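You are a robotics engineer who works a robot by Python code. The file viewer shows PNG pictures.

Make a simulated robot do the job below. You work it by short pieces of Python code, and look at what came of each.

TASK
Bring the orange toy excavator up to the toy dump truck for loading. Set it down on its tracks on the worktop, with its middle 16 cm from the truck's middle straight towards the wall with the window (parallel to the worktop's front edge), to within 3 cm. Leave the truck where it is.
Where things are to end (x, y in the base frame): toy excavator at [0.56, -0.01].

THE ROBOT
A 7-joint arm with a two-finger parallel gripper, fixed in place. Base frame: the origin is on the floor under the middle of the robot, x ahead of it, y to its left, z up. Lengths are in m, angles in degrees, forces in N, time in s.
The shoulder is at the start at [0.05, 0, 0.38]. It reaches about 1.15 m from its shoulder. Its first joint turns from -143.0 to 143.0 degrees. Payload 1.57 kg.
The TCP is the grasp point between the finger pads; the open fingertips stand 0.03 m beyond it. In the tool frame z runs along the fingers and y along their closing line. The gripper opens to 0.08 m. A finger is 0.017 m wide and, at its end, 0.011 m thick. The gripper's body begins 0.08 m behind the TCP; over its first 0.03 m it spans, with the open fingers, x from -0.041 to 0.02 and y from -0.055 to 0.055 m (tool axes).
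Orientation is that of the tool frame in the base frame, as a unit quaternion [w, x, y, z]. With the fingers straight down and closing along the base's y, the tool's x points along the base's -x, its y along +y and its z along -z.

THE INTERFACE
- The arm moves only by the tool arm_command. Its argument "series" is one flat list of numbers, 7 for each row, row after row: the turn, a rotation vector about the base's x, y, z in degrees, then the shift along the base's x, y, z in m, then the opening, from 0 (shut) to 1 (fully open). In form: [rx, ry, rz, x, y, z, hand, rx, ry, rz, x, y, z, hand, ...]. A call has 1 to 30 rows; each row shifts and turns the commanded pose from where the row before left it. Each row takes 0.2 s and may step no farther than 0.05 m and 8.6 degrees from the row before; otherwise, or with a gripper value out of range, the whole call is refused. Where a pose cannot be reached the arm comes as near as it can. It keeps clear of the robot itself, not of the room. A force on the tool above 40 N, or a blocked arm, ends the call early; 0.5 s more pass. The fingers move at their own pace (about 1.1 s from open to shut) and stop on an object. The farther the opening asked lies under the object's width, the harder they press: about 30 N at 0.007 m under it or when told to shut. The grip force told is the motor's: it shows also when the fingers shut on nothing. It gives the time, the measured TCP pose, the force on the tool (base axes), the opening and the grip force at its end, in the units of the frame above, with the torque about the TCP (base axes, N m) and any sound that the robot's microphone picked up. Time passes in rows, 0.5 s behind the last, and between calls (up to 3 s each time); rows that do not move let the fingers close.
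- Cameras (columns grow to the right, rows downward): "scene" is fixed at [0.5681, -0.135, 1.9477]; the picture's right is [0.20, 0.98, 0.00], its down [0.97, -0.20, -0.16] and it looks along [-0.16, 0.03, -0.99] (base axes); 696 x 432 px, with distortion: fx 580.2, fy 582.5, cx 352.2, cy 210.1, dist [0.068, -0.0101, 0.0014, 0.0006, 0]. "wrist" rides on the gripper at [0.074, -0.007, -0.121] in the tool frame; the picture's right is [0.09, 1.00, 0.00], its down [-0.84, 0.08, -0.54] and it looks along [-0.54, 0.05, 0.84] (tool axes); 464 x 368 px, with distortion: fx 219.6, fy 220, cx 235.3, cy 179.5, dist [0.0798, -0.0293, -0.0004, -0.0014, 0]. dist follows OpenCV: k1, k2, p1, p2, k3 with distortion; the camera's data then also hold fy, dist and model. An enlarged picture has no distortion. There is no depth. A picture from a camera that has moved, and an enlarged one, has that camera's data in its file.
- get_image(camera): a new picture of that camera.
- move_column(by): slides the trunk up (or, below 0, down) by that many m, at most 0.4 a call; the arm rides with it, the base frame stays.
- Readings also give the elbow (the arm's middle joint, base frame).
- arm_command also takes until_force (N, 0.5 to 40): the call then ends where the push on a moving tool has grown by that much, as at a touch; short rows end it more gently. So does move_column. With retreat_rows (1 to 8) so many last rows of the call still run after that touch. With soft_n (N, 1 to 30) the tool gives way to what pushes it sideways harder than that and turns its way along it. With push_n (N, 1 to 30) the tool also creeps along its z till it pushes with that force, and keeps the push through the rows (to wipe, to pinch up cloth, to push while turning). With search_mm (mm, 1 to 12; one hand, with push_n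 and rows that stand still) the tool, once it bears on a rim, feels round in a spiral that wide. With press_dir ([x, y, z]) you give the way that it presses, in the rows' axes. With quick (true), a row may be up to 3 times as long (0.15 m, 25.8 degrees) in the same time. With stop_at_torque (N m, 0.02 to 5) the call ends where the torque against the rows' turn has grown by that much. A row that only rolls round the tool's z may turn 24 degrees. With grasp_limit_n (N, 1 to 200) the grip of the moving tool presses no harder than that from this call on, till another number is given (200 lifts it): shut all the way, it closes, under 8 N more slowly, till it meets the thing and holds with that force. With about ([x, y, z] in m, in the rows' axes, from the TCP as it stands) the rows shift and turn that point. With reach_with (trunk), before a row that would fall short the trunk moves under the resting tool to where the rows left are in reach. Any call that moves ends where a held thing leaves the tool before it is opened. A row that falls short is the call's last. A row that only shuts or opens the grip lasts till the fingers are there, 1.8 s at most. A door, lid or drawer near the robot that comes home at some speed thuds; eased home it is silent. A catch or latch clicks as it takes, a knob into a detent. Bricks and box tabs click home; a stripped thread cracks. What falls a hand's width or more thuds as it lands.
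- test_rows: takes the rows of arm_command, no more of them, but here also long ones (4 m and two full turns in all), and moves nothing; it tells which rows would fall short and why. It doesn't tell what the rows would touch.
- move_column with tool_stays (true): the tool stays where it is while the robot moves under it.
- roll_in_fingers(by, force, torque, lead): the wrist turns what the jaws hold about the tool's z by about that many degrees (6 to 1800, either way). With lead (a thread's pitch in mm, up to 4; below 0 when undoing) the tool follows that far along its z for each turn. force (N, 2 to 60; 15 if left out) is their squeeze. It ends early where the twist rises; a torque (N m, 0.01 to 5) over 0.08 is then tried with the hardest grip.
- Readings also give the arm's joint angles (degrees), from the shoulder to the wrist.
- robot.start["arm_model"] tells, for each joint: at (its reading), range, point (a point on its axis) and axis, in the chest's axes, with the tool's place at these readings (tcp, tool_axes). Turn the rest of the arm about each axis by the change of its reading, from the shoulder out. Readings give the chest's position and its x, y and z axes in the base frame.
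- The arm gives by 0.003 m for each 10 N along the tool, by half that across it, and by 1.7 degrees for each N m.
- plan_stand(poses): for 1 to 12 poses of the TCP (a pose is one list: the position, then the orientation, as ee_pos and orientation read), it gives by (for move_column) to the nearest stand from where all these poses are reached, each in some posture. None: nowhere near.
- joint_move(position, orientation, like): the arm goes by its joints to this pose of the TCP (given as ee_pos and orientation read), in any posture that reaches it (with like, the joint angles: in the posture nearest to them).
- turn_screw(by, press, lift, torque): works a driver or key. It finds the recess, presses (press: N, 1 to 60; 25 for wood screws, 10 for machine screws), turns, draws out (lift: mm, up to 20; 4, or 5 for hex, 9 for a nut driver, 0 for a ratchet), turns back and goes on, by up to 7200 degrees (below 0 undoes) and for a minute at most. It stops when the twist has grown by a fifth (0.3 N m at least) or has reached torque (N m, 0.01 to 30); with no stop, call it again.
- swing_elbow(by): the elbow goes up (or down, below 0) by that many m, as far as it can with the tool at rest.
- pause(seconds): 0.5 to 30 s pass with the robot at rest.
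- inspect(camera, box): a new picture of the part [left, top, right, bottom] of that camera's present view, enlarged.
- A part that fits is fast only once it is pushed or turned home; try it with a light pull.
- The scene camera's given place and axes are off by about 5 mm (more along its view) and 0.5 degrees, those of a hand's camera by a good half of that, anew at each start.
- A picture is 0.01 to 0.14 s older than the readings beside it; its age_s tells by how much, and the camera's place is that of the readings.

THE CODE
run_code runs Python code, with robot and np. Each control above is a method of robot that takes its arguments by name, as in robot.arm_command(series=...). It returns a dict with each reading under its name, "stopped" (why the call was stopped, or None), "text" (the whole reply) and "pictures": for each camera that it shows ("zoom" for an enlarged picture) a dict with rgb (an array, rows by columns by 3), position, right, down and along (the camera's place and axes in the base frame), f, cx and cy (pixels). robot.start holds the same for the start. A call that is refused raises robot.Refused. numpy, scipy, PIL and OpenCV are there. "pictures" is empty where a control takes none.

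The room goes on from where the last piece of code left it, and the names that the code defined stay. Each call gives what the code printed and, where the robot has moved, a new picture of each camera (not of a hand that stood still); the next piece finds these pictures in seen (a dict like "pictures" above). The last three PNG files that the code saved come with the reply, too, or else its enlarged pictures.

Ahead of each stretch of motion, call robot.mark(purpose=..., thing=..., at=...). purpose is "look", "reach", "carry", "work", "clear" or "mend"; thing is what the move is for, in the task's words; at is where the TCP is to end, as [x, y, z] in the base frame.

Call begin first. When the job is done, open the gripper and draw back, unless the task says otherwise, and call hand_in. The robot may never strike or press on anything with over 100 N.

Request:
begin()

```text
The code runs in /workdir/runs/start0.
time_s: 0.0
ee_pos: [0.2338, -0.4497, 0.7372]
orientation: [0.0, -0.002, 1.0, 0.001]
force: [-0.5, 0.5, -0.8]
torque: [0.0, 0.0, 0.04]
gripper_width: 0.0799
grasp_force: 0.0
joint angles: [58.8, 7.0, 4.3, 10.5, -9.0, 38.8, -66.0]
elbow: [0.1368, -0.2327, 0.9636]
trunk travel left (down, up): [-0.1, 0.11]
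chest position: [0.0001, 0.0001, 0.4644]
chest axes: [[1.0, 0.0, -0.0001], [0.0, 1.0, 0.001], [0.0001, -0.001, 1.0]]
at 0 s; pictures: scene, wrist
```

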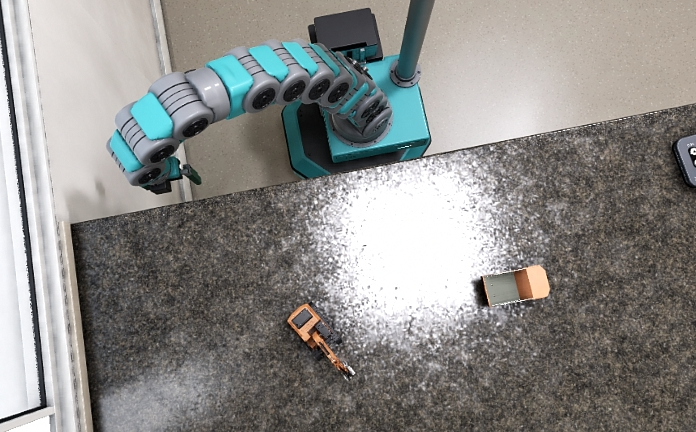

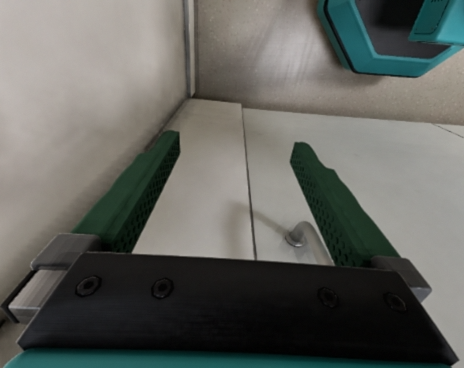

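```python
import json
print({k:(v if k not in('pictures',) else None) for k,v in robot.start.items()})
for c,p in robot.start['pictures'].items():
    print(c,{k:v for k,v in p.items() if k!='rgb'})
r1=robot.inspect(camera='scene',box=[270,290,380,390])
r2=robot.inspect(camera='scene',box=[460,240,570,330])
for r in (r1,r2):
    print({k:(v if k!='rgb' else v.shape) for k,v in r['pictures']['zoom'].items()})
    print(r['text'])
```

```text
{'stopped': None, 'text': 'time_s: 0.0\nee_pos: [0.2338, -0.4497, 0.7372]\norientation: [0.0, -0.002, 1.0, 0.001]\nforce: [-0.5, 0.5, -0.8]\ntorque: [0.0, 0.0, 0.04]\ngripper_width: 0.0799\ngrasp_force: 0.0\njoint angles: [58.8, 7.0, 4.3, 10.5, -9.0, 38.8, -66.0]\nelbow: [0.1368, -0.2327, 0.9636]\ntrunk travel left (down, up): [-0.1, 0.11]\nchest position: [0.0001, 0.0001, 0.4644]\nchest axes: [[1.0, 0.0, -0.0001], [0.0, 1.0, 0.001], [0.0001, -0.001, 1.0]]', 'time_s': 0.0, 'ee_pos': [0.2338, -0.4497, 0.7372], 'orientation': [0.0, -0.002, 1.0, 0.001], 'force': [-0.5, 0.5, -0.8], 'torque': [0.0, 0.0, 0.04], 'gripper_width': 0.0799, 'grasp_force': 0.0, 'joint angles': [58.8, 7.0, 4.3, 10.5, -9.0, 38.8, -66.0], 'elbow': [0.1368, -0.2327, 0.9636], 'trunk travel left (down, up)': [-0.1, 0.11], 'chest position': [0.0001, 0.0001, 0.4644], 'chest axes': [[1.0, 0.0, -0.0001], [0.0, 1.0, 0.001], [0.0001, -0.001, 1.0]], 'pictures': None, 'arm_model': {'at': [58.78, 6.97, 4.28, 10.53, -8.97, 38.83, -65.95], 'range': [[-141.0, 141.0], [-24.0, 37.0], [-36.0, 36.0], [-17.0, 37.0], [-164.0, 164.0], [-39.0, 39.0], [-172.0, 172.0]], 'point': [[0.0499, 0.0004, -0.0847], [0.0634, -0.0217, 0.1416], [0.0854, -0.0682, 0.2759], [0.1376, -0.2321, 0.4992], [0.164, -0.2908, 0.5313], [0.2342, -0.4478, 0.4881], [0.2342, -0.4479, 0.4281]], 'axis': [[0.0001, -0.001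, -1.0], [2.5654, 1.5552, -0.0012], [0.9686, -1.5984, -0.7121], [3.4926, 1.8691, 0.5552], [0.366, -0.8165, 0.4465], [2.738, 1.2261, -0.0022], [-0.0004, -0.0008, -1.0]], 'slides': [False, False, False, False, False, False, False], 'tcp': [0.2341, -0.448, 0.2731], 'tool_axes': [[-1.0, -0.0013, 0.0004], [-0.0013, 1.0, -0.0008], [-0.0004, -0.0008, -1.0]]}}
scene {'position': array([ 0.5681, -0.135 ,  1.9477]), 'right': array([0.1983, 0.9802, 0.    ]), 'down': array([ 0.9674, -0.1957, -0.1609]), 'along': array([-0.1577,  0.0319, -0.987 ]), 'f': 580.2, 'cx': 352.2, 'cy': 210.1, 'fy': 582.5, 'dist': array([ 0.068 , -0.0101,  0.0014,  0.0006,  0.    ]), 'model': 'radial', 'age_s': 0.092}
wrist {'position': array([ 0.1601, -0.4568,  0.8572]), 'right': array([-0.0926,  0.9957,  0.0021]), 'down': array([0.8367, 0.0767, 0.5422]), 'along': array([ 0.5397,  0.0519, -0.8402]), 'f': 219.6, 'cx': 235.3, 'cy': 179.5, 'fy': 220.0, 'dist': array([ 0.0798, -0.0293, -0.0004, -0.0014,  0.    ]), 'model': 'radial', 'age_s': 0.088}
{'position': array([ 0.5681, -0.135 ,  1.9477]), 'right': array([0.1983, 0.9802, 0.    ]), 'down': array([ 0.9674, -0.1957, -0.1609]), 'along': array([-0.1577,  0.0319, -0.987 ]), 'f': 2559.5, 'cx': 467.4, 'cy': -350.3, 'age_s': 0.092, 'rgb': (434, 696, 3)}
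4.41 times; it has an f, cx and cy of its own
{'position': array([ 0.5681, -0.135 ,  1.9477]), 'right': array([0.1983, 0.9802, 0.    ]), 'down': array([ 0.9674, -0.1957, -0.1609]), 'along': array([-0.1577,  0.0319, -0.987 ]), 'f': 2821.0, 'cx': -436.7, 'cy': -143.0, 'age_s': 0.092, 'rgb': (434, 696, 3)}
4.86 times; it has an f, cx and cy of its own
at 0 s; pictures: 002_zoom.png, 003_zoom.png
```

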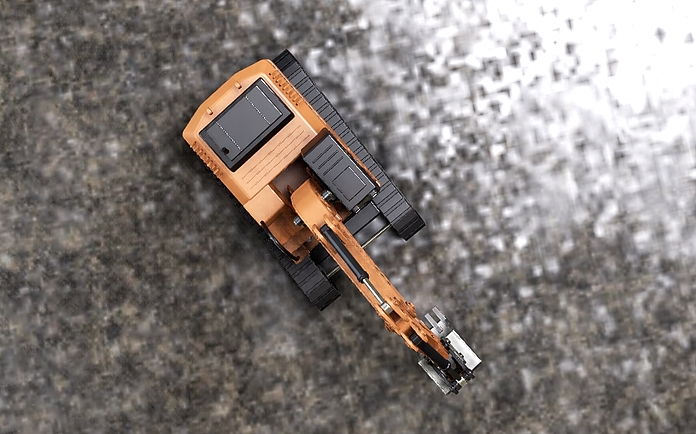

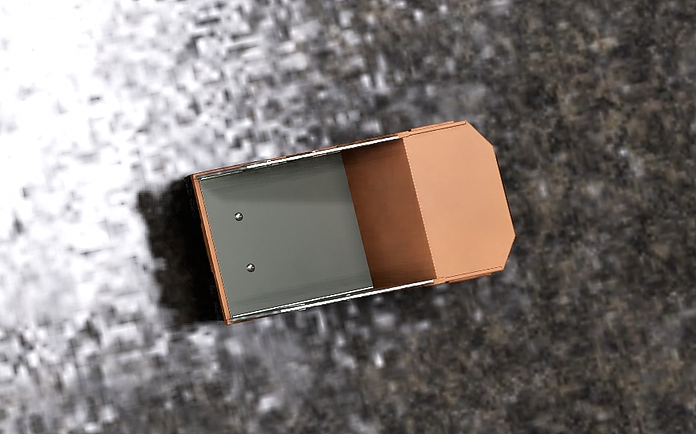

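```python
import cv2
from scipy.spatial.transform import Rotation as R
from PIL import Image
np.set_printoptions(precision=4,suppress=True)
def ray(p,u,v):
    if 'dist' in p and p['dist'] is not None:
        K=np.array([[p['f'],0,p['cx']],[0,p.get('fy',p['f']),p['cy']],[0,0,1]])
        x,y=cv2.undistortPoints(np.array([[[u,v]]],float),K,np.array(p['dist'],float))[0,0]
    else:
        x=(u-p['cx'])/p['f'];y=(v-p['cy'])/p.get('fy',p['f'])
    d=np.array(p['along'])+x*np.array(p['right'])+y*np.array(p['down'])
    return np.array(p['position']),d/np.linalg.norm(d)
def onz(p,u,v,z):
    o,d=ray(p,u,v);return o+d*(z-o[2])/d[2]
def proj(p,P):
    q=np.array(P)-p['position'];x=q@p['right']/(q@p['along']);y=q@p['down']/(q@p['along'])
    if 'dist' in p:
        k1,k2,p1,p2,k3=p['dist'];r2=x*x+y*y;f=1+k1*r2+k2*r2*r2
        x,y=x*f+2*p1*x*y+p2*(r2+2*x*x),y*f+p1*(r2+2*y*y)+2*p2*x*y
    return np.array([p['cx']+p['f']*x,p['cy']+p.get('fy',p['f'])*y])
def tri(obs):
    A=np.zeros((3,3));b=np.zeros(3);rs=[]
    for p,u,v in obs:
        o,d=ray(p,u,v);M=np.eye(3)-np.outer(d,d);A+=M;b+=M@o;rs.append((o,M))
    P=np.linalg.solve(A,b);return P,[float(np.linalg.norm(M@(P-o))) for o,M in rs]
S0=robot.start['pictures']['scene'];W0=robot.start['pictures']['wrist']
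ZE=r1['pictures']['zoom'];ZT=r2['pictures']['zoom']
for z in (0.8,0.85,0.9,0.95):
    print('z',z)
    print(' edge',onz(S0,72,224,z),onz(S0,380,166,z),onz(S0,694,104,z))
    print(' truck',onz(ZT,355,222,z+0.05), onz(ZT,193,174,z+.05),onz(ZT,229,323,z+.05),onz(ZT,505,190,z+.05))
    print(' tracks',onz(ZE,321,310,z+.008),onz(ZE,424,225,z+.008),onz(ZE,288,50,z+.008))
    print(' body',onz(ZE,183,135,z+.035),onz(ZE,268,60,z+.035),'bucket',onz(ZE,460,385,z+.02))
for uv in [(243,105),(192,98),(460,124),(296,238)]:
    print(uv,onz(W0,*uv,0.1),onz(W0,*uv,0))
r3=robot.inspect(camera='scene',box=[40,60,260,260])
r4=robot.inspect(camera='scene',box=[280,295,365,385])
```

```text
z 0.8
 edge [ 0.302 -0.644  0.8  ] [ 0.3074 -0.0247  0.8   ] [0.3091 0.6205 0.8   ]
 truck [0.5933 0.1718 0.85  ] [0.5629 0.1148 0.85  ] [0.6211 0.115  0.85  ] [0.5929 0.2316 0.85  ]
 tracks [ 0.6573 -0.2177  0.808 ] [ 0.6309 -0.167   0.808 ] [ 0.5452 -0.2109  0.808 ]
 body [ 0.5721 -0.2598  0.835 ] [ 0.5482 -0.2183  0.835 ] bucket [ 0.6987 -0.1646  0.82  ]
z 0.85
 edge [ 0.3136 -0.6219  0.85  ] [ 0.3188 -0.0295  0.85  ] [0.3204 0.5875 0.85  ]
 truck [0.5921 0.1578 0.9   ] [0.5632 0.1034 0.9   ] [0.6186 0.1037 0.9   ] [0.5917 0.2149 0.9   ]
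 tracks [ 0.6534 -0.2141  0.858 ] [ 0.6281 -0.1656  0.858 ] [ 0.5462 -0.2076  0.858 ]
 body [ 0.572  -0.2542  0.885 ] [ 0.5491 -0.2146  0.885 ] bucket [ 0.6929 -0.1633  0.87  ]
z 0.9
 edge [ 0.3252 -0.5997  0.9   ] [ 0.3301 -0.0343  0.9   ] [0.3317 0.5546 0.9   ]
 truck [0.591  0.1438 0.95  ] [0.5634 0.092  0.95  ] [0.6162 0.0923 0.95  ] [0.5906 0.1982 0.95  ]
 tracks [ 0.6495 -0.2105  0.908 ] [ 0.6254 -0.1642  0.908 ] [ 0.5472 -0.2042  0.908 ]
 body [ 0.5718 -0.2486  0.935 ] [ 0.55   -0.2108  0.935 ] bucket [ 0.6871 -0.162   0.92  ]
z 0.95
 edge [ 0.3368 -0.5775  0.95  ] [ 0.3415 -0.0391  0.95  ] [0.343  0.5217 0.95  ]
 truck [0.5898 0.1299 1.    ] [0.5636 0.0807 1.    ] [0.6138 0.0809 1.    ] [0.5895 0.1815 1.    ]
 tracks [ 0.6456 -0.2068  0.958 ] [ 0.6226 -0.1628  0.958 ] [ 0.5483 -0.2009  0.958 ]
 body [ 0.5716 -0.243   0.985 ] [ 0.5509 -0.2071  0.985 ] bucket [ 0.6813 -0.1607  0.97  ]
(243, 105) [ 0.3495 -0.4117  0.1   ] [ 0.3745 -0.4057  0.    ]
(192, 98) [ 0.3438 -0.5804  0.1   ] [ 0.368  -0.5967  0.    ]
(460, 124) [0.3541 0.3304 0.1   ] [ 0.3797  0.4343 -0.    ]
(296, 238) [ 0.9584 -0.0821  0.1   ] [ 1.0639 -0.0326  0.    ]
at 0 s; pictures: 004_zoom.png, 005_zoom.png
```

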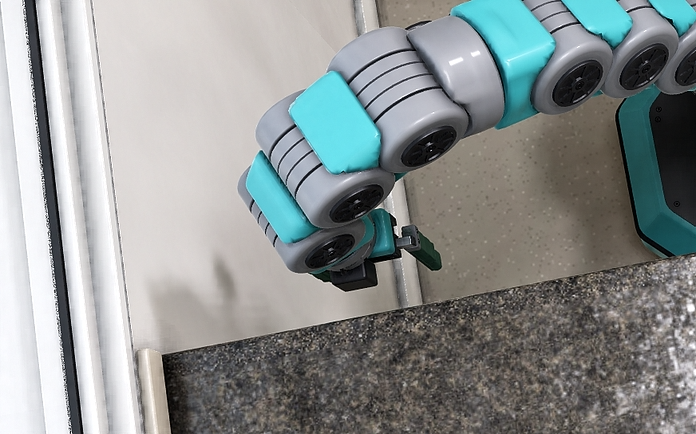

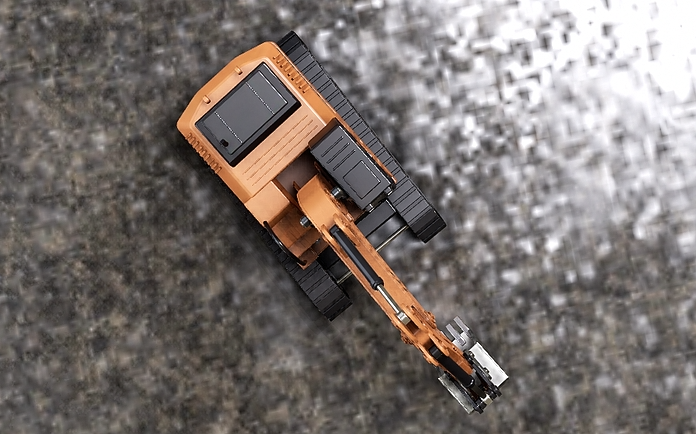

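```python
def q2R(q): return R.from_quat([q[1],q[2],q[3],q[0]])
def R2q(r):
    x,y,z,w=r.as_quat();return [float(w),float(x),float(y),float(z)]
Rdown=q2R([0,0,1,0])
def Ryaw(a,tilt=0): return R.from_euler('z',a,degrees=True)*R.from_euler('y',tilt,degrees=True)*Rdown
for poses in ([[0.58,-0.21,0.925]+R2q(Ryaw(27))],[[0.58,-0.21,1.05]+R2q(Ryaw(27))],[[0.53,-0.02,0.925]+R2q(Ryaw(27))],[[0.24,-0.44,1.0]+R2q(Ryaw(0))],[[0.35,-0.38,1.02]+R2q(Ryaw(10))],
   [[0.58,-0.21,0.925]+R2q(Ryaw(27)),[0.58,-0.21,1.05]+R2q(Ryaw(27)),[0.53,-0.02,0.925]+R2q(Ryaw(27)),[0.53,-0.02,1.05]+R2q(Ryaw(27))]):
    print(poses[0][:3],robot.plan_stand(poses=poses)['text'])
print(robot.test_rows(series=[0,0,0,0,0,0.05,1]*6)['text'])
print(robot.test_rows(series=[0,0,0,0,0,0.27,1, 0,0,27,0.3,0.21,0.03,1, 0,0,0,0.05,0.03,-0.11,1])['text'])
```

```text
[0.58, -0.21, 0.925] by: None
[0.58, -0.21, 1.05] by: None
[0.53, -0.02, 0.925] by: None
[0.24, -0.44, 1.0] by: None
[0.35, -0.38, 1.02] by: None
[0.58, -0.21, 0.925] by: None
would fall short: row 1, 2, 3, 4, 5, 6 (row 1: joint 6 at its end (1 is at the shoulder); short by 0.043 m and 0.0 degrees; no clear posture reaches the last pose from here; with reach_with the robot looks for a place from which the rows are in reach)
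would fall short: row 1, 2, 3 (row 1: joint 6 at its end (1 is at the shoulder); short by 0.264 m and 0.0 degrees; no clear posture reaches the last pose from here; with reach_with the robot looks for a place from which the rows are in reach)
at 0 s; pictures: scene, wrist
```

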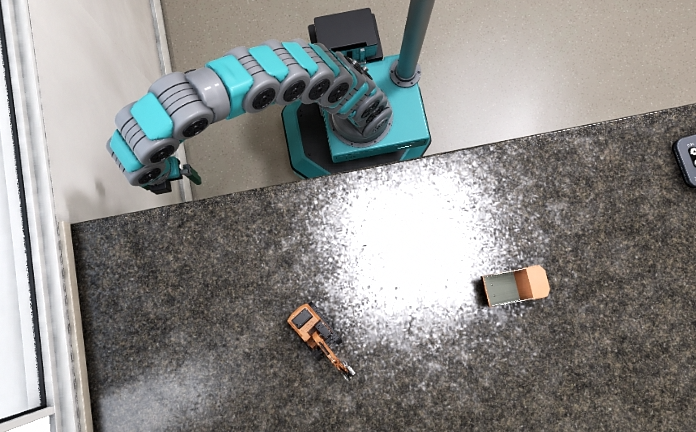

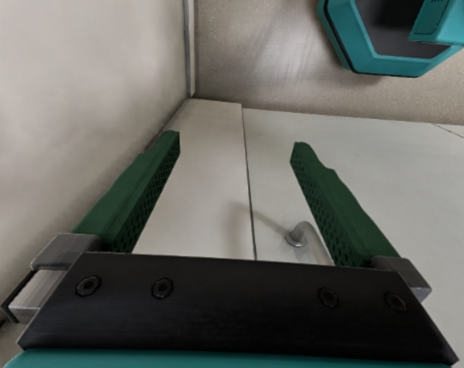

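```python
print(Ryaw(27,-30).as_matrix())
for pos in ([0.58,-0.21,0.87],[0.58,-0.21,0.92],[0.58,-0.21,0.98],[0.54,-0.02,0.92],[0.54,-0.02,0.98]):
    out=[]
    for t in (0,-15,-25,-35,-45,-55,-65):
        out.append((t,robot.plan_stand(poses=[pos+R2q(Ryaw(27,t))])['text']))
    print(pos,out)
r5=robot.inspect(camera='scene',box=[50,195,130,255])
r6=robot.inspect(camera='scene',box=[130,0,230,210])
r7=robot.inspect(camera='wrist',box=[130,40,330,190])
```

```text
[[-0.7716 -0.454   0.4455]
 [-0.3932  0.891   0.227 ]
 [-0.5     0.     -0.866 ]]
[0.58, -0.21, 0.87] [(0, 'by: None'), (-15, 'by: 0.1'), (-25, 'by: 0.1'), (-35, 'by: 0.1'), (-45, 'by: 0.1'), (-55, 'by: 0.1'), (-65, 'by: 0.0')]
[0.58, -0.21, 0.92] [(0, 'by: None'), (-15, 'by: None'), (-25, 'by: 0.1'), (-35, 'by: 0.1'), (-45, 'by: 0.1'), (-55, 'by: 0.1'), (-65, 'by: 0.1')]
[0.58, -0.21, 0.98] [(0, 'by: None'), (-15, 'by: None'), (-25, 'by: None'), (-35, 'by: None'), (-45, 'by: 0.1'), (-55, 'by: 0.1'), (-65, 'by: 0.1')]
[0.54, -0.02, 0.92] [(0, 'by: None'), (-15, 'by: 0.1'), (-25, 'by: 0.1'), (-35, 'by: 0.1'), (-45, 'by: 0.1'), (-55, 'by: 0.0'), (-65, 'by: 0.0')]
[0.54, -0.02, 0.98] [(0, 'by: None'), (-15, 'by: None'), (-25, 'by: 0.1'), (-35, 'by: 0.1'), (-45, 'by: 0.1'), (-55, 'by: 0.1'), (-65, 'by: 0.1')]
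at 0 s; pictures: scene, wrist, 050_zoom.png, 051_zoom.png, 052_zoom.png
```

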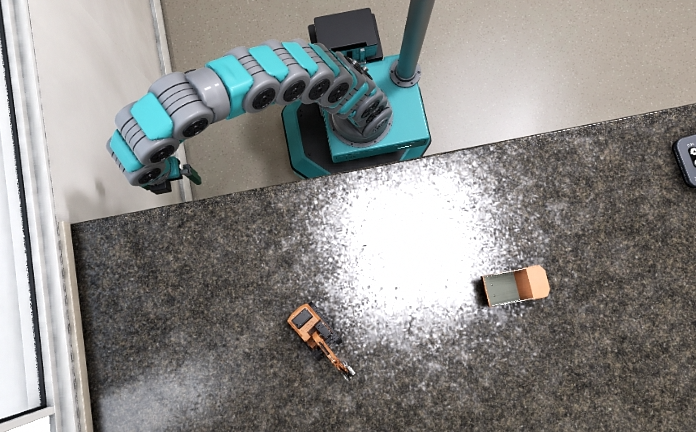

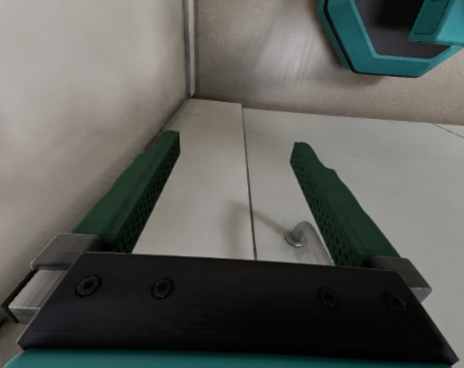

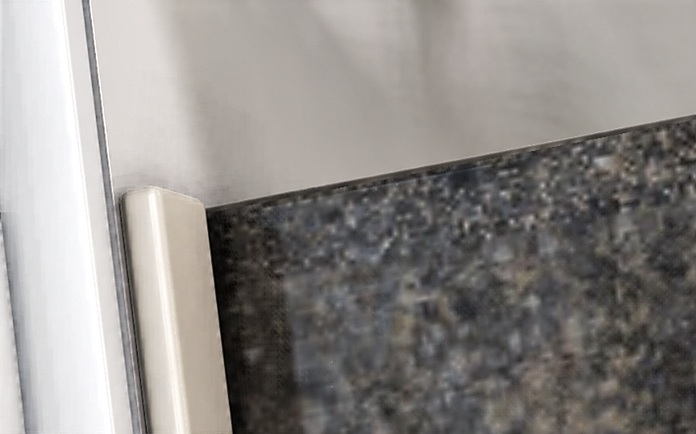

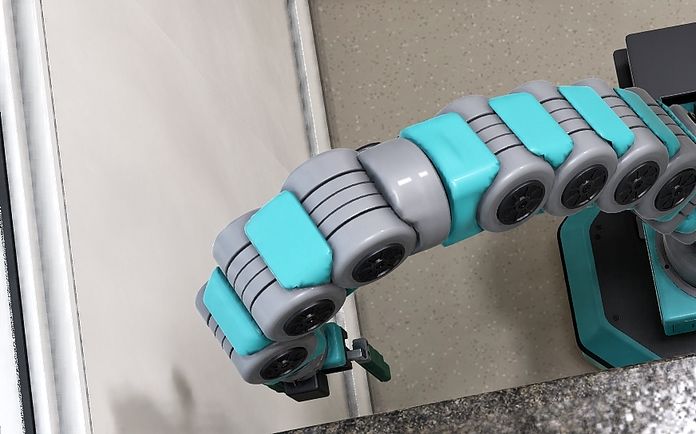

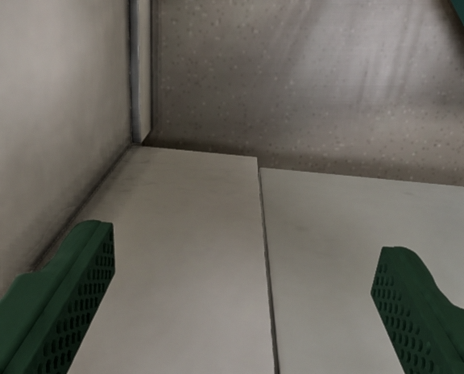

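```python
Z5=r5['pictures']['zoom'];Z6=r6['pictures']['zoom'];Z7=r7['pictures']['zoom']
print('floor line',onz(Z6,309,5,0),onz(Z6,331,145,0),onz(Z6,372,405,0))
print('wall at skirt top',onz(Z6,287,5,.08),onz(Z6,308,150,.08),onz(Z6,348,412,.08))
print('wrist floor',onz(Z7,151,130,0),onz(Z7,151,20,0),'wall',onz(Z7,131,135,.08),onz(Z7,129,20,.08))
for z in (.8,.85,.88,.9,.92): print(z,onz(Z5,206,209,z),onz(Z5,120,195,z+0.05))
tip=np.array([0.2338,-0.4497+0.045,0.7372-0.03])
print(proj(Z6,tip),proj(r3['pictures']['zoom'],tip))
print(proj(Z7,tip),proj(Z7,tip+[0,-0.09,0]))
```

```text
floor line [-0.6129 -0.593   0.    ] [-0.3538 -0.5939  0.    ] [ 0.1015 -0.5952  0.    ]
wall at skirt top [-0.5716 -0.6098  0.08  ] [-0.3149 -0.6128  0.08  ] [ 0.1243 -0.6148  0.08  ]
wrist floor [ 0.3439 -0.5838  0.    ] [ 0.1954 -0.5832  0.    ] wall [ 0.3362 -0.6005  0.08  ] [ 0.1947 -0.5995  0.08  ]
0.8 [ 0.3014 -0.6475  0.8   ] [ 0.3049 -0.6467  0.85  ]
0.85 [ 0.313  -0.6252  0.85  ] [ 0.3169 -0.6234  0.9   ]
0.88 [ 0.32   -0.6118  0.88  ] [ 0.3241 -0.6094  0.93  ]
0.9 [ 0.3246 -0.6029  0.9   ] [ 0.3289 -0.6001  0.95  ]
0.92 [ 0.3293 -0.594   0.92  ] [ 0.3337 -0.5908  0.97  ]
[388.6566 366.3195] [439.3806 254.4959]
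[380.7339 285.9981] [101.7078 262.8314]
at 0 s; pictures: none, as the robot has not moved
```

```python
from scipy.optimize import least_squares
L=0.072
def rot(ax,a): return R.from_euler(ax,a,degrees=True).as_matrix()
def fk(q,lift=0.0,s3=1):
    p=np.array([0.05,0,0.4644+0.0005+lift]);M=rot('z',-q[0]);pts=[p.copy()]
    for i in range(3):
        M=M@rot('y',q[1]);p=p+M[:,2]*L;pts.append(p.copy())
    for i in range(2):
        M=M@rot('x',s3*q[2]);p=p+M[:,2]*L;pts.append(p.copy())
    for i in range(4):
        M=M@rot('y',q[3]);p=p+M[:,2]*L;pts.append(p.copy())
    M=M@rot('z',q[4]);p=p+M[:,2]*0.0632;pts.append(p.copy())
    for i in range(3):
        M=M@rot('y',q[5]);p=p+M[:,2]*(L if i<2 else 0.06);pts.append(p.copy())
    M=M@rot('z',q[6]);p=p+M[:,2]*0.155;pts.append(p.copy())
    return p,M,np.array(pts)
q0=np.array(robot.start['arm_model']['at'])
p,M,pts=fk(q0);print(p,'\n',M,'\n',pts-[0,0,0.4644])
```

```text
[ 0.2343 -0.4489  0.7376] 
 [[-1.     -0.0012 -0.0006]
 [-0.0012  1.      0.    ]
 [ 0.0006  0.     -1.    ]] 
 [[ 0.05    0.      0.0005]
 [ 0.0545 -0.0075  0.072 ]
 [ 0.0635 -0.0223  0.1418]
 [ 0.0768 -0.0443  0.2091]
 [ 0.0855 -0.069   0.2762]
 [ 0.0895 -0.0963  0.3427]
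 [ 0.0998 -0.1336  0.4034]
 [ 0.1161 -0.1797  0.4562]
 [ 0.1378 -0.2331  0.4994]
 [ 0.1641 -0.2919  0.5315]
 [ 0.1873 -0.3435  0.5597]
 [ 0.216  -0.4077  0.5443]
 [ 0.2344 -0.4489  0.4882]
 [ 0.2344 -0.4489  0.4282]
 [ 0.2343 -0.4489  0.2732]]
at 0 s; pictures: none, as the robot has not moved
```

```python
rng=np.array(robot.start['arm_model']['range'])
def ik(P,Rm,qs,lift,w=2e-5,margin=0.3):
    lo=rng[:,0]+margin;hi=rng[:,1]-margin
    qs=np.clip(qs,lo+1e-3,hi-1e-3)
    wt=np.array([1,3,2,4,1,3,1])
    def f(q):
        p,M,_=fk(q,lift);return np.r_[p-P,0.2*R.from_matrix(M@Rm.T).as_rotvec(),w*wt*(q-qs)]
    s=least_squares(f,qs,bounds=(lo,hi));e=f(s.x)
    return s.x,np.linalg.norm(e[:3]),np.degrees(np.linalg.norm(e[3:6])/0.2)
def clear(pts,zt=0.92,xe=0.305):
    out=[]
    for a,b in zip(pts[:-2],pts[1:-1]):
        for s in (0,.5,1):
            c=a+(b-a)*s;out.append(np.hypot(max(xe-c[0],0),max(c[2]-zt,0)))
    return min(out)
for lift in (0.105,):
  for pos in ([0.57,-0.21,0.93],[0.57,-0.21,0.97],[0.52,-0.235,1.0],[0.46,-0.27,1.02],[0.53,-0.02,0.93],[0.53,-0.02,0.97],[0.48,-0.05,1.01]):
    for t in (25,30,35,40,45):
        q,e,ea=ik(np.array(pos),Ryaw(27,-t).as_matrix(),np.array([25,3,4,10,-9,35,-66.]),lift)
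        print(pos,t,q.round(1),round(e,4),round(ea,1),'clear %.3f'%clear(fk(q,lift)[2]))
```

```text
[0.57, -0.21, 0.93] 25 [ 35.9   9.7  -0.2   4.9  25.4  38.7 -48.2] 0.0012 0.6 clear 0.110
[0.57, -0.21, 0.93] 30 [ 19.    8.4   7.9   6.2  10.7  36.9 -49.8] 0.0 0.0 clear 0.124
[0.57, -0.21, 0.93] 35 [ 18.    7.1   9.6   8.4  10.6  34.3 -51.3] 0.0 0.0 clear 0.137
[0.57, -0.21, 0.93] 40 [ 17.4   5.9  11.3  10.4  10.8  31.8 -52.9] 0.0 0.0 clear 0.129
[0.57, -0.21, 0.93] 45 [ 17.1   4.8  13.1  12.1  11.2  29.6 -54.8] 0.0 0.0 clear 0.120
[0.57, -0.21, 0.97] 25 [ 38.2   9.3  -0.8   4.1  28.4  38.7 -46.3] 0.0095 4.9 clear 0.120
[0.57, -0.21, 0.97] 30 [ 41.2   9.6  -1.1   3.9  33.9  38.7 -46.1] 0.004 2.1 clear 0.119
[0.57, -0.21, 0.97] 35 [ 20.7   9.3   7.9   3.7  16.7  38.6 -47.7] 0.0 0.0 clear 0.117
[0.57, -0.21, 0.97] 40 [ 18.4   7.6  10.    6.4  15.   35.6 -49.9] 0.0 0.0 clear 0.142
[0.57, -0.21, 0.97] 45 [ 17.    6.2  11.9   8.6  14.3  32.9 -51.8] 0.0 0.0 clear 0.160
[0.52, -0.235, 1.0] 25 [ 41.5   7.4   0.5   5.4  27.7  38.7 -51. ] 0.0146 7.6 clear 0.160
[0.52, -0.235, 1.0] 30 [ 44.5   7.6   0.5   5.4  33.1  38.7 -50.9] 0.0094 5.0 clear 0.161
[0.52, -0.235, 1.0] 35 [ 47.1   7.9   0.4   5.3  38.2  38.7 -51. ] 0.0042 2.3 clear 0.162
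[0.52, -0.235, 1.0] 40 [ 28.8   7.8   8.3   4.8  23.   38.7 -51. ] 0.0 0.0 clear 0.159
[0.52, -0.235, 1.0] 45 [ 20.6   6.1  12.4   6.6  15.7  36.3 -52.6] 0.0 0.0 clear 0.179
[0.46, -0.27, 1.02] 25 [ 44.1   5.6   2.9   6.8  23.9  38.7 -57.3] 0.0196 10.2 clear 0.198
[0.46, -0.27, 1.02] 30 [ 46.1   5.8   3.4   6.8  28.4  38.7 -57.3] 0.0149 7.9 clear 0.199
[0.46, -0.27, 1.02] 35 [ 47.9   6.1   3.8   6.9  32.7  38.7 -57.3] 0.0102 5.5 clear 0.201
[0.46, -0.27, 1.02] 40 [ 49.3   6.3   4.3   7.   36.6  38.7 -57.6] 0.0056 3.1 clear 0.202
[0.46, -0.27, 1.02] 45 [ 49.8   6.6   5.2   7.1  39.5  38.7 -58. ] 0.0011 0.6 clear 0.203
[0.53, -0.02, 0.93] 25 [  9.5   2.5   1.4  13.3  12.3  33.  -33.2] 0.0 0.0 clear 0.150
[0.53, -0.02, 0.93] 30 [ 10.1   1.3   2.1  15.2  13.8  30.3 -35.1] 0.0 0.0 clear 0.144
[0.53, -0.02, 0.93] 35 [ 10.7   0.2   3.   17.1  15.3  27.8 -37.3] 0.0 0.0 clear 0.137
[0.53, -0.02, 0.93] 40 [ 11.3  -0.9   4.1  18.9  16.9  25.3 -39.7] 0.0 0.0 clear 0.129
[0.53, -0.02, 0.93] 45 [ 11.8  -1.8   5.4  20.6  18.4  22.9 -42.6] 0.0 0.0 clear 0.120
[0.53, -0.02, 0.97] 25 [  8.3   4.    1.8   9.3  11.8  36.6 -30.6] 0.0 0.0 clear 0.184
[0.53, -0.02, 0.97] 30 [  9.1   2.6   2.4  11.7  13.4  33.6 -32.4] 0.0 0.0 clear 0.184
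[0.53, -0.02, 0.97] 35 [  9.9   1.3   3.1  13.9  14.9  30.8 -34.3] 0.0 0.0 clear 0.177
[0.53, -0.02, 0.97] 40 [ 10.5   0.1   3.9  15.9  16.5  28.2 -36.6] 0.0 0.0 clear 0.169
[0.53, -0.02, 0.97] 45 [ 11.   -1.    5.   17.8  18.1  25.6 -39.2] 0.0 0.0 clear 0.160
[0.48, -0.05, 1.01] 25 [  7.3   2.6   4.1   8.5   7.5  38.7 -32.2] 0.0034 1.7 clear 0.213
[0.48, -0.05, 1.01] 30 [ 11.8   2.    3.8   9.6  12.6  37.3 -33.9] 0.0 0.0 clear 0.224
[0.48, -0.05, 1.01] 35 [ 12.7   0.6   4.5  11.9  14.   34.5 -35.5] 0.0 0.0 clear 0.217
[0.48, -0.05, 1.01] 40 [ 13.5  -0.7   5.4  14.   15.3  31.8 -37.4] 0.0 0.0 clear 0.209
[0.48, -0.05, 1.01] 45 [ 14.4  -1.8   6.5  15.9  16.7  29.3 -39.6] 0.0 0.0 clear 0.200
at 0 s; pictures: none, as the robot has not moved
```

```python
robot.mark(purpose='reach',thing='orange toy excavator',at=[0.57,-0.21,0.93])
r=robot.move_column(by=0.105);print(r['text'])
```

```text
time_s: 1.8
ee_pos: [0.236, -0.4494, 0.8405]
orientation: [0.0, -0.002, 1.0, 0.002]
force: [0.2, -0.4, 0.2]
torque: [0.02, 0.03, -0.05]
gripper_width: 0.0799
grasp_force: 0.0
joint angles: [59.2, 7.0, 4.1, 10.6, -8.5, 38.8, -66.0]
elbow: [0.1383, -0.233, 1.0677]
trunk travel left (down, up): [-0.205, 0.005]
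chest position: [0.0003, -0.0008, 0.5695]
chest axes: [[1.0, 0.0, -0.0001], [0.0, 1.0, 0.001], [0.0001, -0.001, 1.0]]
at 2 s; pictures: scene, wrist
```

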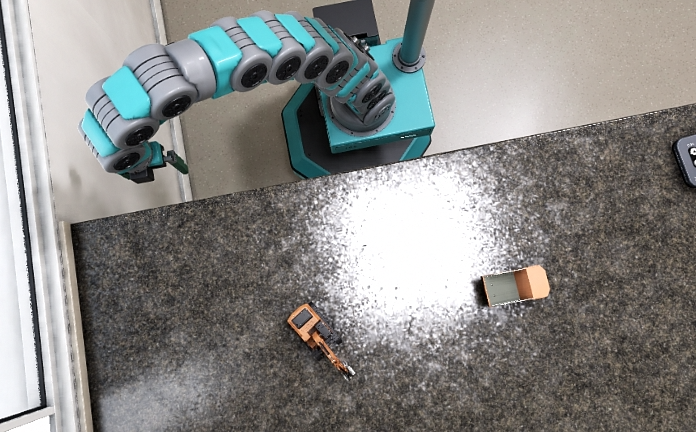

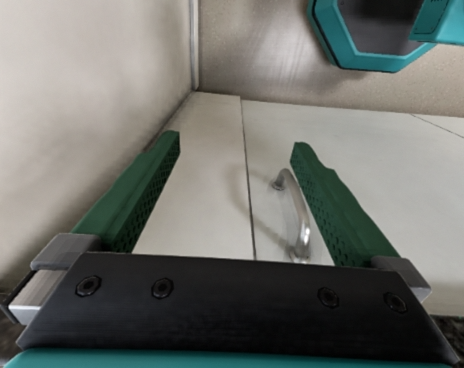

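```python
W1=seen['wrist'];S1=seen['scene']
def onx(p,u,v,x):
    o,d=ray(p,u,v);return o+d*(x-o[0])/d[0]
print('handle foot',tri([(W0,296,238),(W1,279,182)]))
for x in (0.31,0.33,0.35): print(x,onx(W1,445,315,x),onx(W1,460,355,x),onx(W1,4,315,x))
r8=robot.inspect(camera='wrist',box=[384,290,464,368])
from scipy.interpolate import CubicSpline,PchipInterpolator
LIFT=0.105
hp=np.array([[sx*0.0085,sy*0.052,z] for sx in(-1,1) for sy in(-1,1) for z in (0.03,-0.03,-0.08)]+[[x,y,z] for x in(-0.041,0.02) for y in(-.06,.06) for z in(-.08,-.11)]+[[x,y,z] for x in(0.05,0.1) for y in(-.035,.025) for z in(-.105,-.15)])
def hclear(p,M,zt=0.92,xe=0.305):
    c=p+hp@M.T
    return np.hypot(np.maximum(xe-c[:,0],0),np.maximum(c[:,2]-zt,0)).min(),c[:,1].min(),c[:,2].min()
qa=np.array(r['joint angles'])
Pv=np.array([0.495,-0.245,1.01]);Rv=Ryaw(27,-45)
qb,e,ea=ik(Pv,Rv.as_matrix(),np.array([27,5,10,7,19,36,-54.]),LIFT);print(qb,e,ea)
qm=np.array([55,3.0,7,8.0,0,36.5,-63])
cs=CubicSpline([0,0.42,1],[qa,qm,qb])
for s in np.linspace(0,1,21):
    q=cs(s);p,M,pts=fk(q,LIFT);print(round(s,2),q.round(1),p,M[:,2].round(2),np.round(hclear(p,M),3),round(clear(pts),3))
```

```text
handle foot (array([ 0.3273, -0.378 ,  0.6985]), [0.000291306138117552, 0.0002913061381174568])
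0.31 [ 0.31   -0.298   0.8784] [ 0.31   -0.3076  0.9019] [ 0.31   -0.5753  0.8906]
0.33 [ 0.33   -0.2767  0.8673] [ 0.33   -0.2875  0.894 ] [ 0.33   -0.5912  0.8812]
0.35 [ 0.35   -0.2554  0.8562] [ 0.35   -0.2675  0.886 ] [ 0.35   -0.6071  0.8718]
[ 27.544    6.0623  10.9956   6.5326  20.9073  37.3924 -53.8239] 1.5470806148542077e-06 0.0006776864648608755
0.0 [ 59.2   7.    4.1  10.6  -8.5  38.8 -66. ] [ 0.2345 -0.4487  0.8408] [-0.  0. -1.] [ 0.029 -0.509  0.811] 0.103
0.05 [ 59.4   6.2   4.4  10.2  -7.8  38.4 -65.8] [ 0.2331 -0.4502  0.8682] [ 0.06 -0.06 -1.  ] [ 0.044 -0.505  0.835] 0.131
0.1 [ 59.4   5.6   4.8   9.9  -7.   38.  -65.6] [ 0.2327 -0.4497  0.8941] [ 0.12 -0.12 -0.99] [ 0.059 -0.505  0.857] 0.156
0.15 [ 59.2   5.    5.1   9.5  -6.1  37.7 -65.3] [ 0.2334 -0.4477  0.9184] [ 0.17 -0.17 -0.97] [ 0.056 -0.504  0.879] 0.178
0.2 [ 58.8   4.4   5.5   9.2  -5.1  37.4 -65. ] [ 0.2356 -0.4443  0.9409] [ 0.23 -0.22 -0.95] [ 0.052 -0.502  0.899] 0.198
0.25 [ 58.3   4.    5.8   8.9  -4.1  37.1 -64.6] [ 0.2391 -0.4398  0.9613] [ 0.28 -0.25 -0.93] [ 0.047 -0.498  0.918] 0.215
0.3 [ 57.5   3.6   6.2   8.6  -3.   36.9 -64.2] [ 0.2443 -0.4344  0.9797] [ 0.33 -0.28 -0.9 ] [ 0.046 -0.493  0.935] 0.229
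0.35 [ 56.6   3.3   6.5   8.3  -1.8  36.7 -63.7] [ 0.2511 -0.4282  0.996 ] [ 0.37 -0.29 -0.88] [ 0.049 -0.487  0.951] 0.24
0.4 [ 55.5   3.1   6.9   8.1  -0.5  36.6 -63.2] [ 0.2597 -0.4213  1.0101] [ 0.42 -0.3  -0.86] [ 0.057 -0.48   0.965] 0.242
0.45 [ 54.2   2.9   7.2   7.9   0.8  36.4 -62.7] [ 0.2701 -0.4138  1.022 ] [ 0.47 -0.29 -0.83] [ 0.063 -0.473  0.977] 0.242
0.5 [ 52.7   2.8   7.6   7.7   2.3  36.3 -62.1] [ 0.2823 -0.4056  1.0317] [ 0.51 -0.28 -0.81] [ 0.068 -0.465  0.987] 0.242
0.55 [ 51.    2.8   7.9   7.5   3.8  36.3 -61.5] [ 0.2965 -0.3968  1.0392] [ 0.55 -0.26 -0.79] [ 0.075 -0.455  0.995] 0.242
0.6 [ 49.2   2.9   8.2   7.3   5.4  36.3 -60.8] [ 0.3126 -0.387   1.0446] [ 0.59 -0.23 -0.78] [ 0.081 -0.445  1.001] 0.241
0.65 [ 47.1   3.    8.6   7.1   7.   36.3 -60.1] [ 0.3305 -0.3762  1.0478] [ 0.62 -0.19 -0.76] [ 0.085 -0.433  1.005] 0.24
0.7 [ 44.9   3.2   8.9   7.    8.8  36.3 -59.3] [ 0.3502 -0.364   1.0488] [ 0.65 -0.14 -0.75] [ 0.088 -0.42   1.008] 0.237
0.75 [ 42.5   3.5   9.3   6.9  10.6  36.4 -58.5] [ 0.3717 -0.3503  1.0476] [ 0.67 -0.08 -0.74] [ 0.088 -0.407  1.008] 0.234
0.8 [ 39.8   3.9   9.6   6.8  12.5  36.6 -57.6] [ 0.3946 -0.3346  1.0443] [ 0.68 -0.01 -0.73] [ 0.087 -0.397  1.007] 0.229
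0.85 [ 37.1   4.3  10.    6.7  14.5  36.7 -56.8] [ 0.4188 -0.3165  1.0389] [ 0.69  0.06 -0.73] [ 0.083 -0.389  1.003] 0.224
0.9 [ 34.1   4.8  10.3   6.6  16.5  36.9 -55.8] [ 0.4439 -0.2958  1.0314] [ 0.68  0.15 -0.72] [ 0.078 -0.381  0.998] 0.216
0.95 [ 30.9   5.4  10.7   6.6  18.7  37.1 -54.8] [ 0.4694 -0.2721  1.0217] [ 0.66  0.23 -0.71] [ 0.071 -0.37   0.991] 0.204
1.0 [ 27.5   6.1  11.    6.5  20.9  37.4 -53.8] [ 0.495 -0.245  1.01 ] [ 0.63  0.32 -0.71] [ 0.063 -0.356  0.983] 0.19
at 2 s; pictures: 056_zoom.png
```

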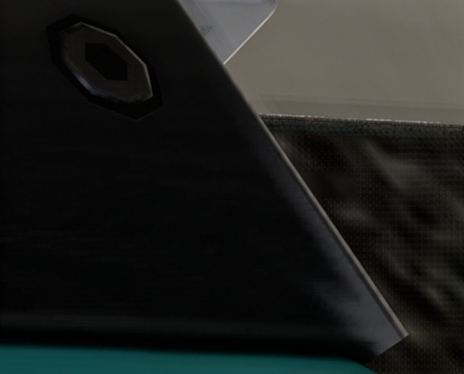

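```python
def rows_from(P0,R0,poses,hand):
    ser=[];P=np.array(P0);Rc=R0
    for i,(Pn,Rn) in enumerate(poses):
        h=hand[i] if hasattr(hand,'__len__') else hand
        ser+=list(np.degrees((Rn*Rc.inv()).as_rotvec()))+list(Pn-P)+[h];P=np.array(Pn);Rc=Rn
    return [float(x) for x in ser]
def ease(n,a=0.25):
    t=(np.arange(n)+0.5)/n;v=np.minimum(1,np.minimum(t,1-t)/a);return np.cumsum(v)/v.sum()
poses=[(lambda f:(f[0],R.from_matrix(f[1])))(fk(cs(s),LIFT)) for s in ease(20,0.2)]
ser=rows_from(r['ee_pos'],q2R(r['orientation']),poses,1.0)
A=np.array(ser).reshape(-1,7);print(np.linalg.norm(A[:,:3],axis=1).max(),np.linalg.norm(A[:,3:6],axis=1).max())
t=robot.test_rows(series=ser);print(t['text'])
if 'would fall short' not in t['text']:
    r=robot.arm_command(series=ser);print(r['text'])
```

```text
5.647098818904917 0.03956969076300776
every row is in reach
time_s: 7.0
ee_pos: [0.4932, -0.2444, 1.0131]
orientation: [0.371, -0.214, 0.899, 0.089]
force: [-0.4, 0.1, -0.1]
torque: [-0.01, 0.01, -0.01]
gripper_width: 0.0799
grasp_force: 0.0
joint angles: [27.7, 6.0, 10.9, 6.4, 21.0, 37.6, -53.5]
elbow: [0.165, -0.1941, 1.0804]
joints allow a turn about the tool's z of: [230.0, -120.0]
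trunk travel left (down, up): [-0.205, 0.005]
chest position: [0.0005, -0.0005, 0.5695]
chest axes: [[1.0, 0.0, -0.0006], [0.0, 1.0, 0.0005], [0.0006, -0.0005, 1.0]]
at 7 s; pictures: scene, wrist
```

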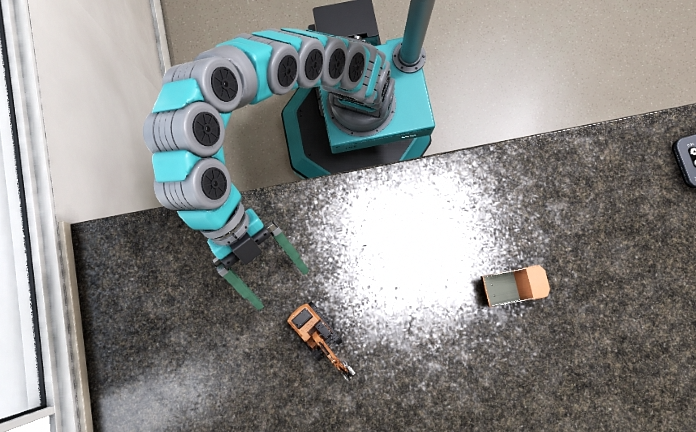

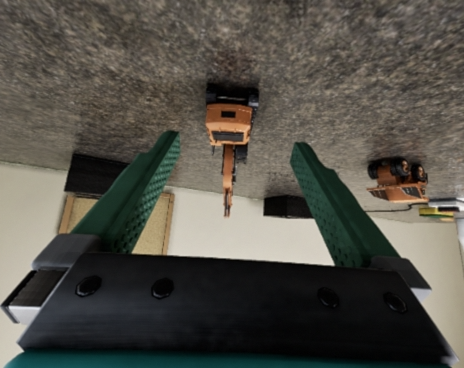

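```python
W2=seen['wrist'];S2=seen['scene']
a=robot.inspect(camera='wrist',box=[160,70,300,225]);WE=a['pictures']['zoom']
b=robot.inspect(camera='wrist',box=[355,145,440,215]);WT=b['pictures']['zoom']
c=robot.inspect(camera='scene',box=[205,215,365,345]);SE=c['pictures']['zoom']
for p in (WE,WT,SE): print({k:(v if k!='rgb' else v.shape) for k,v in p.items()})
```

```text
{'position': array([ 0.3734, -0.3138,  1.0447]), 'right': array([-0.5085,  0.8586, -0.0646]), 'down': array([0.1524, 0.1636, 0.9747]), 'along': array([ 0.8475,  0.4857, -0.2141]), 'f': 537.8, 'cx': 244.4, 'cy': 262.8, 'age_s': 0.09, 'rgb': (374, 464, 3)}
{'position': array([ 0.3734, -0.3138,  1.0447]), 'right': array([-0.5085,  0.8586, -0.0646]), 'down': array([0.1524, 0.1636, 0.9747]), 'along': array([ 0.8475,  0.4857, -0.2141]), 'f': 1197.9, 'cx': -624.4, 'cy': 184.1, 'age_s': 0.09, 'rgb': (374, 464, 3)}
{'position': array([ 0.5681, -0.135 ,  1.9477]), 'right': array([0.1983, 0.9802, 0.    ]), 'down': array([ 0.9674, -0.1957, -0.1609]), 'along': array([-0.1577,  0.0319, -0.987 ]), 'f': 1953.7, 'cx': 573.1, 'cy': -16.4, 'age_s': 0.094, 'rgb': (434, 696, 3)}
at 7 s; pictures: 060_zoom.png, 061_zoom.png, 062_zoom.png
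```

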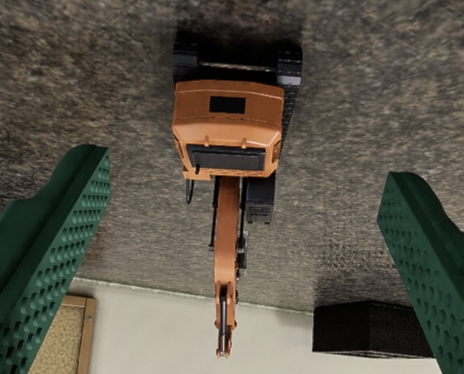

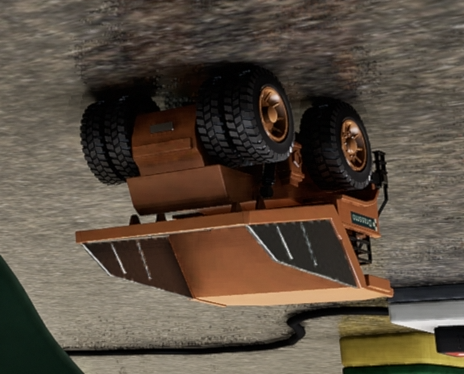

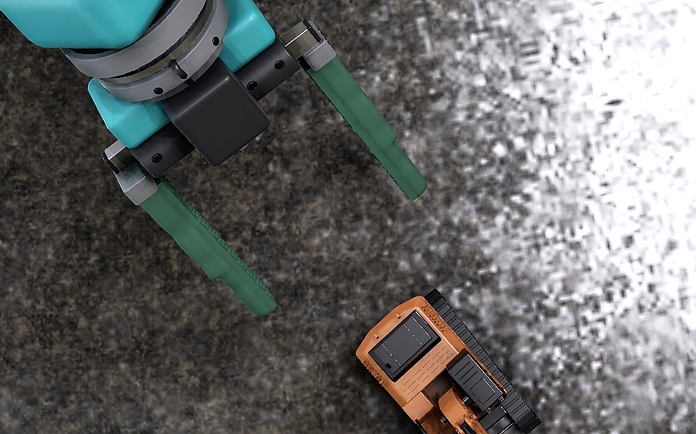

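```python
Pn=np.array(r['ee_pos']);Rn=q2R(r['orientation'])
for sy in(-1,1):
    for x in(-0.006,0,0.006):
        T=Pn+Rn.apply([x,sy*0.045,0.03]);print(sy,x,T,proj(SE,T))
    for x in(-0.0085,0.0085):
        T=Pn+Rn.apply([x,sy*0.04,0.03]);print('   wrist',proj(WE,T))
T=Pn+Rn.apply([0,0,0.03])
print('obs',onz(SE,268,312,T[2]),onz(SE,420,195,T[2]))
a=robot.inspect(camera='wrist',box=[195,78,275,160]);WE2=a['pictures']['zoom']
c=robot.inspect(camera='scene',box=[275,295,355,355]);SE2=c['pictures']['zoom']
im=Image.fromarray(WE2['rgb']);im=im.resize((im.width*2,im.height*2),Image.LANCZOS);im=Image.fromarray((255*(np.array(im)/255.)**0.6).astype(np.uint8));im.save('we2.png')
im=Image.fromarray(SE2['rgb']);im=im.resize((im.width*2,im.height*2),Image.LANCZOS);im.save('se2.png')
im=Image.fromarray(WT['rgb']);im=im.resize((im.width*2,im.height*2),Image.LANCZOS);im.save('wt.png')
```

```text
-1 -0.006 [ 0.5362 -0.2731  0.996 ] [278.6158 293.8414]
-1 0 [ 0.5324 -0.275   0.9918] [274.6497 286.8772]
-1 0.006 [ 0.5286 -0.2769  0.9875] [270.7231 279.9823]
   wrist [117.9317 220.022 ]
   wrist [116.0299 169.9605]
1 -0.006 [ 0.4956 -0.1928  0.9961] [426.9178 177.683 ]
1 0 [ 0.4918 -0.1947  0.9919] [422.2552 171.358 ]
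1 0.006 [ 0.488  -0.1966  0.9877] [417.6384 165.0952]
   wrist [367.305  240.4513]
   wrist [379.3611 192.7699]
obs [ 0.5435 -0.2802  0.9918] [ 0.5029 -0.1979  0.9918]
at 7 s; pictures: we2.png, se2.png, wt.png
```

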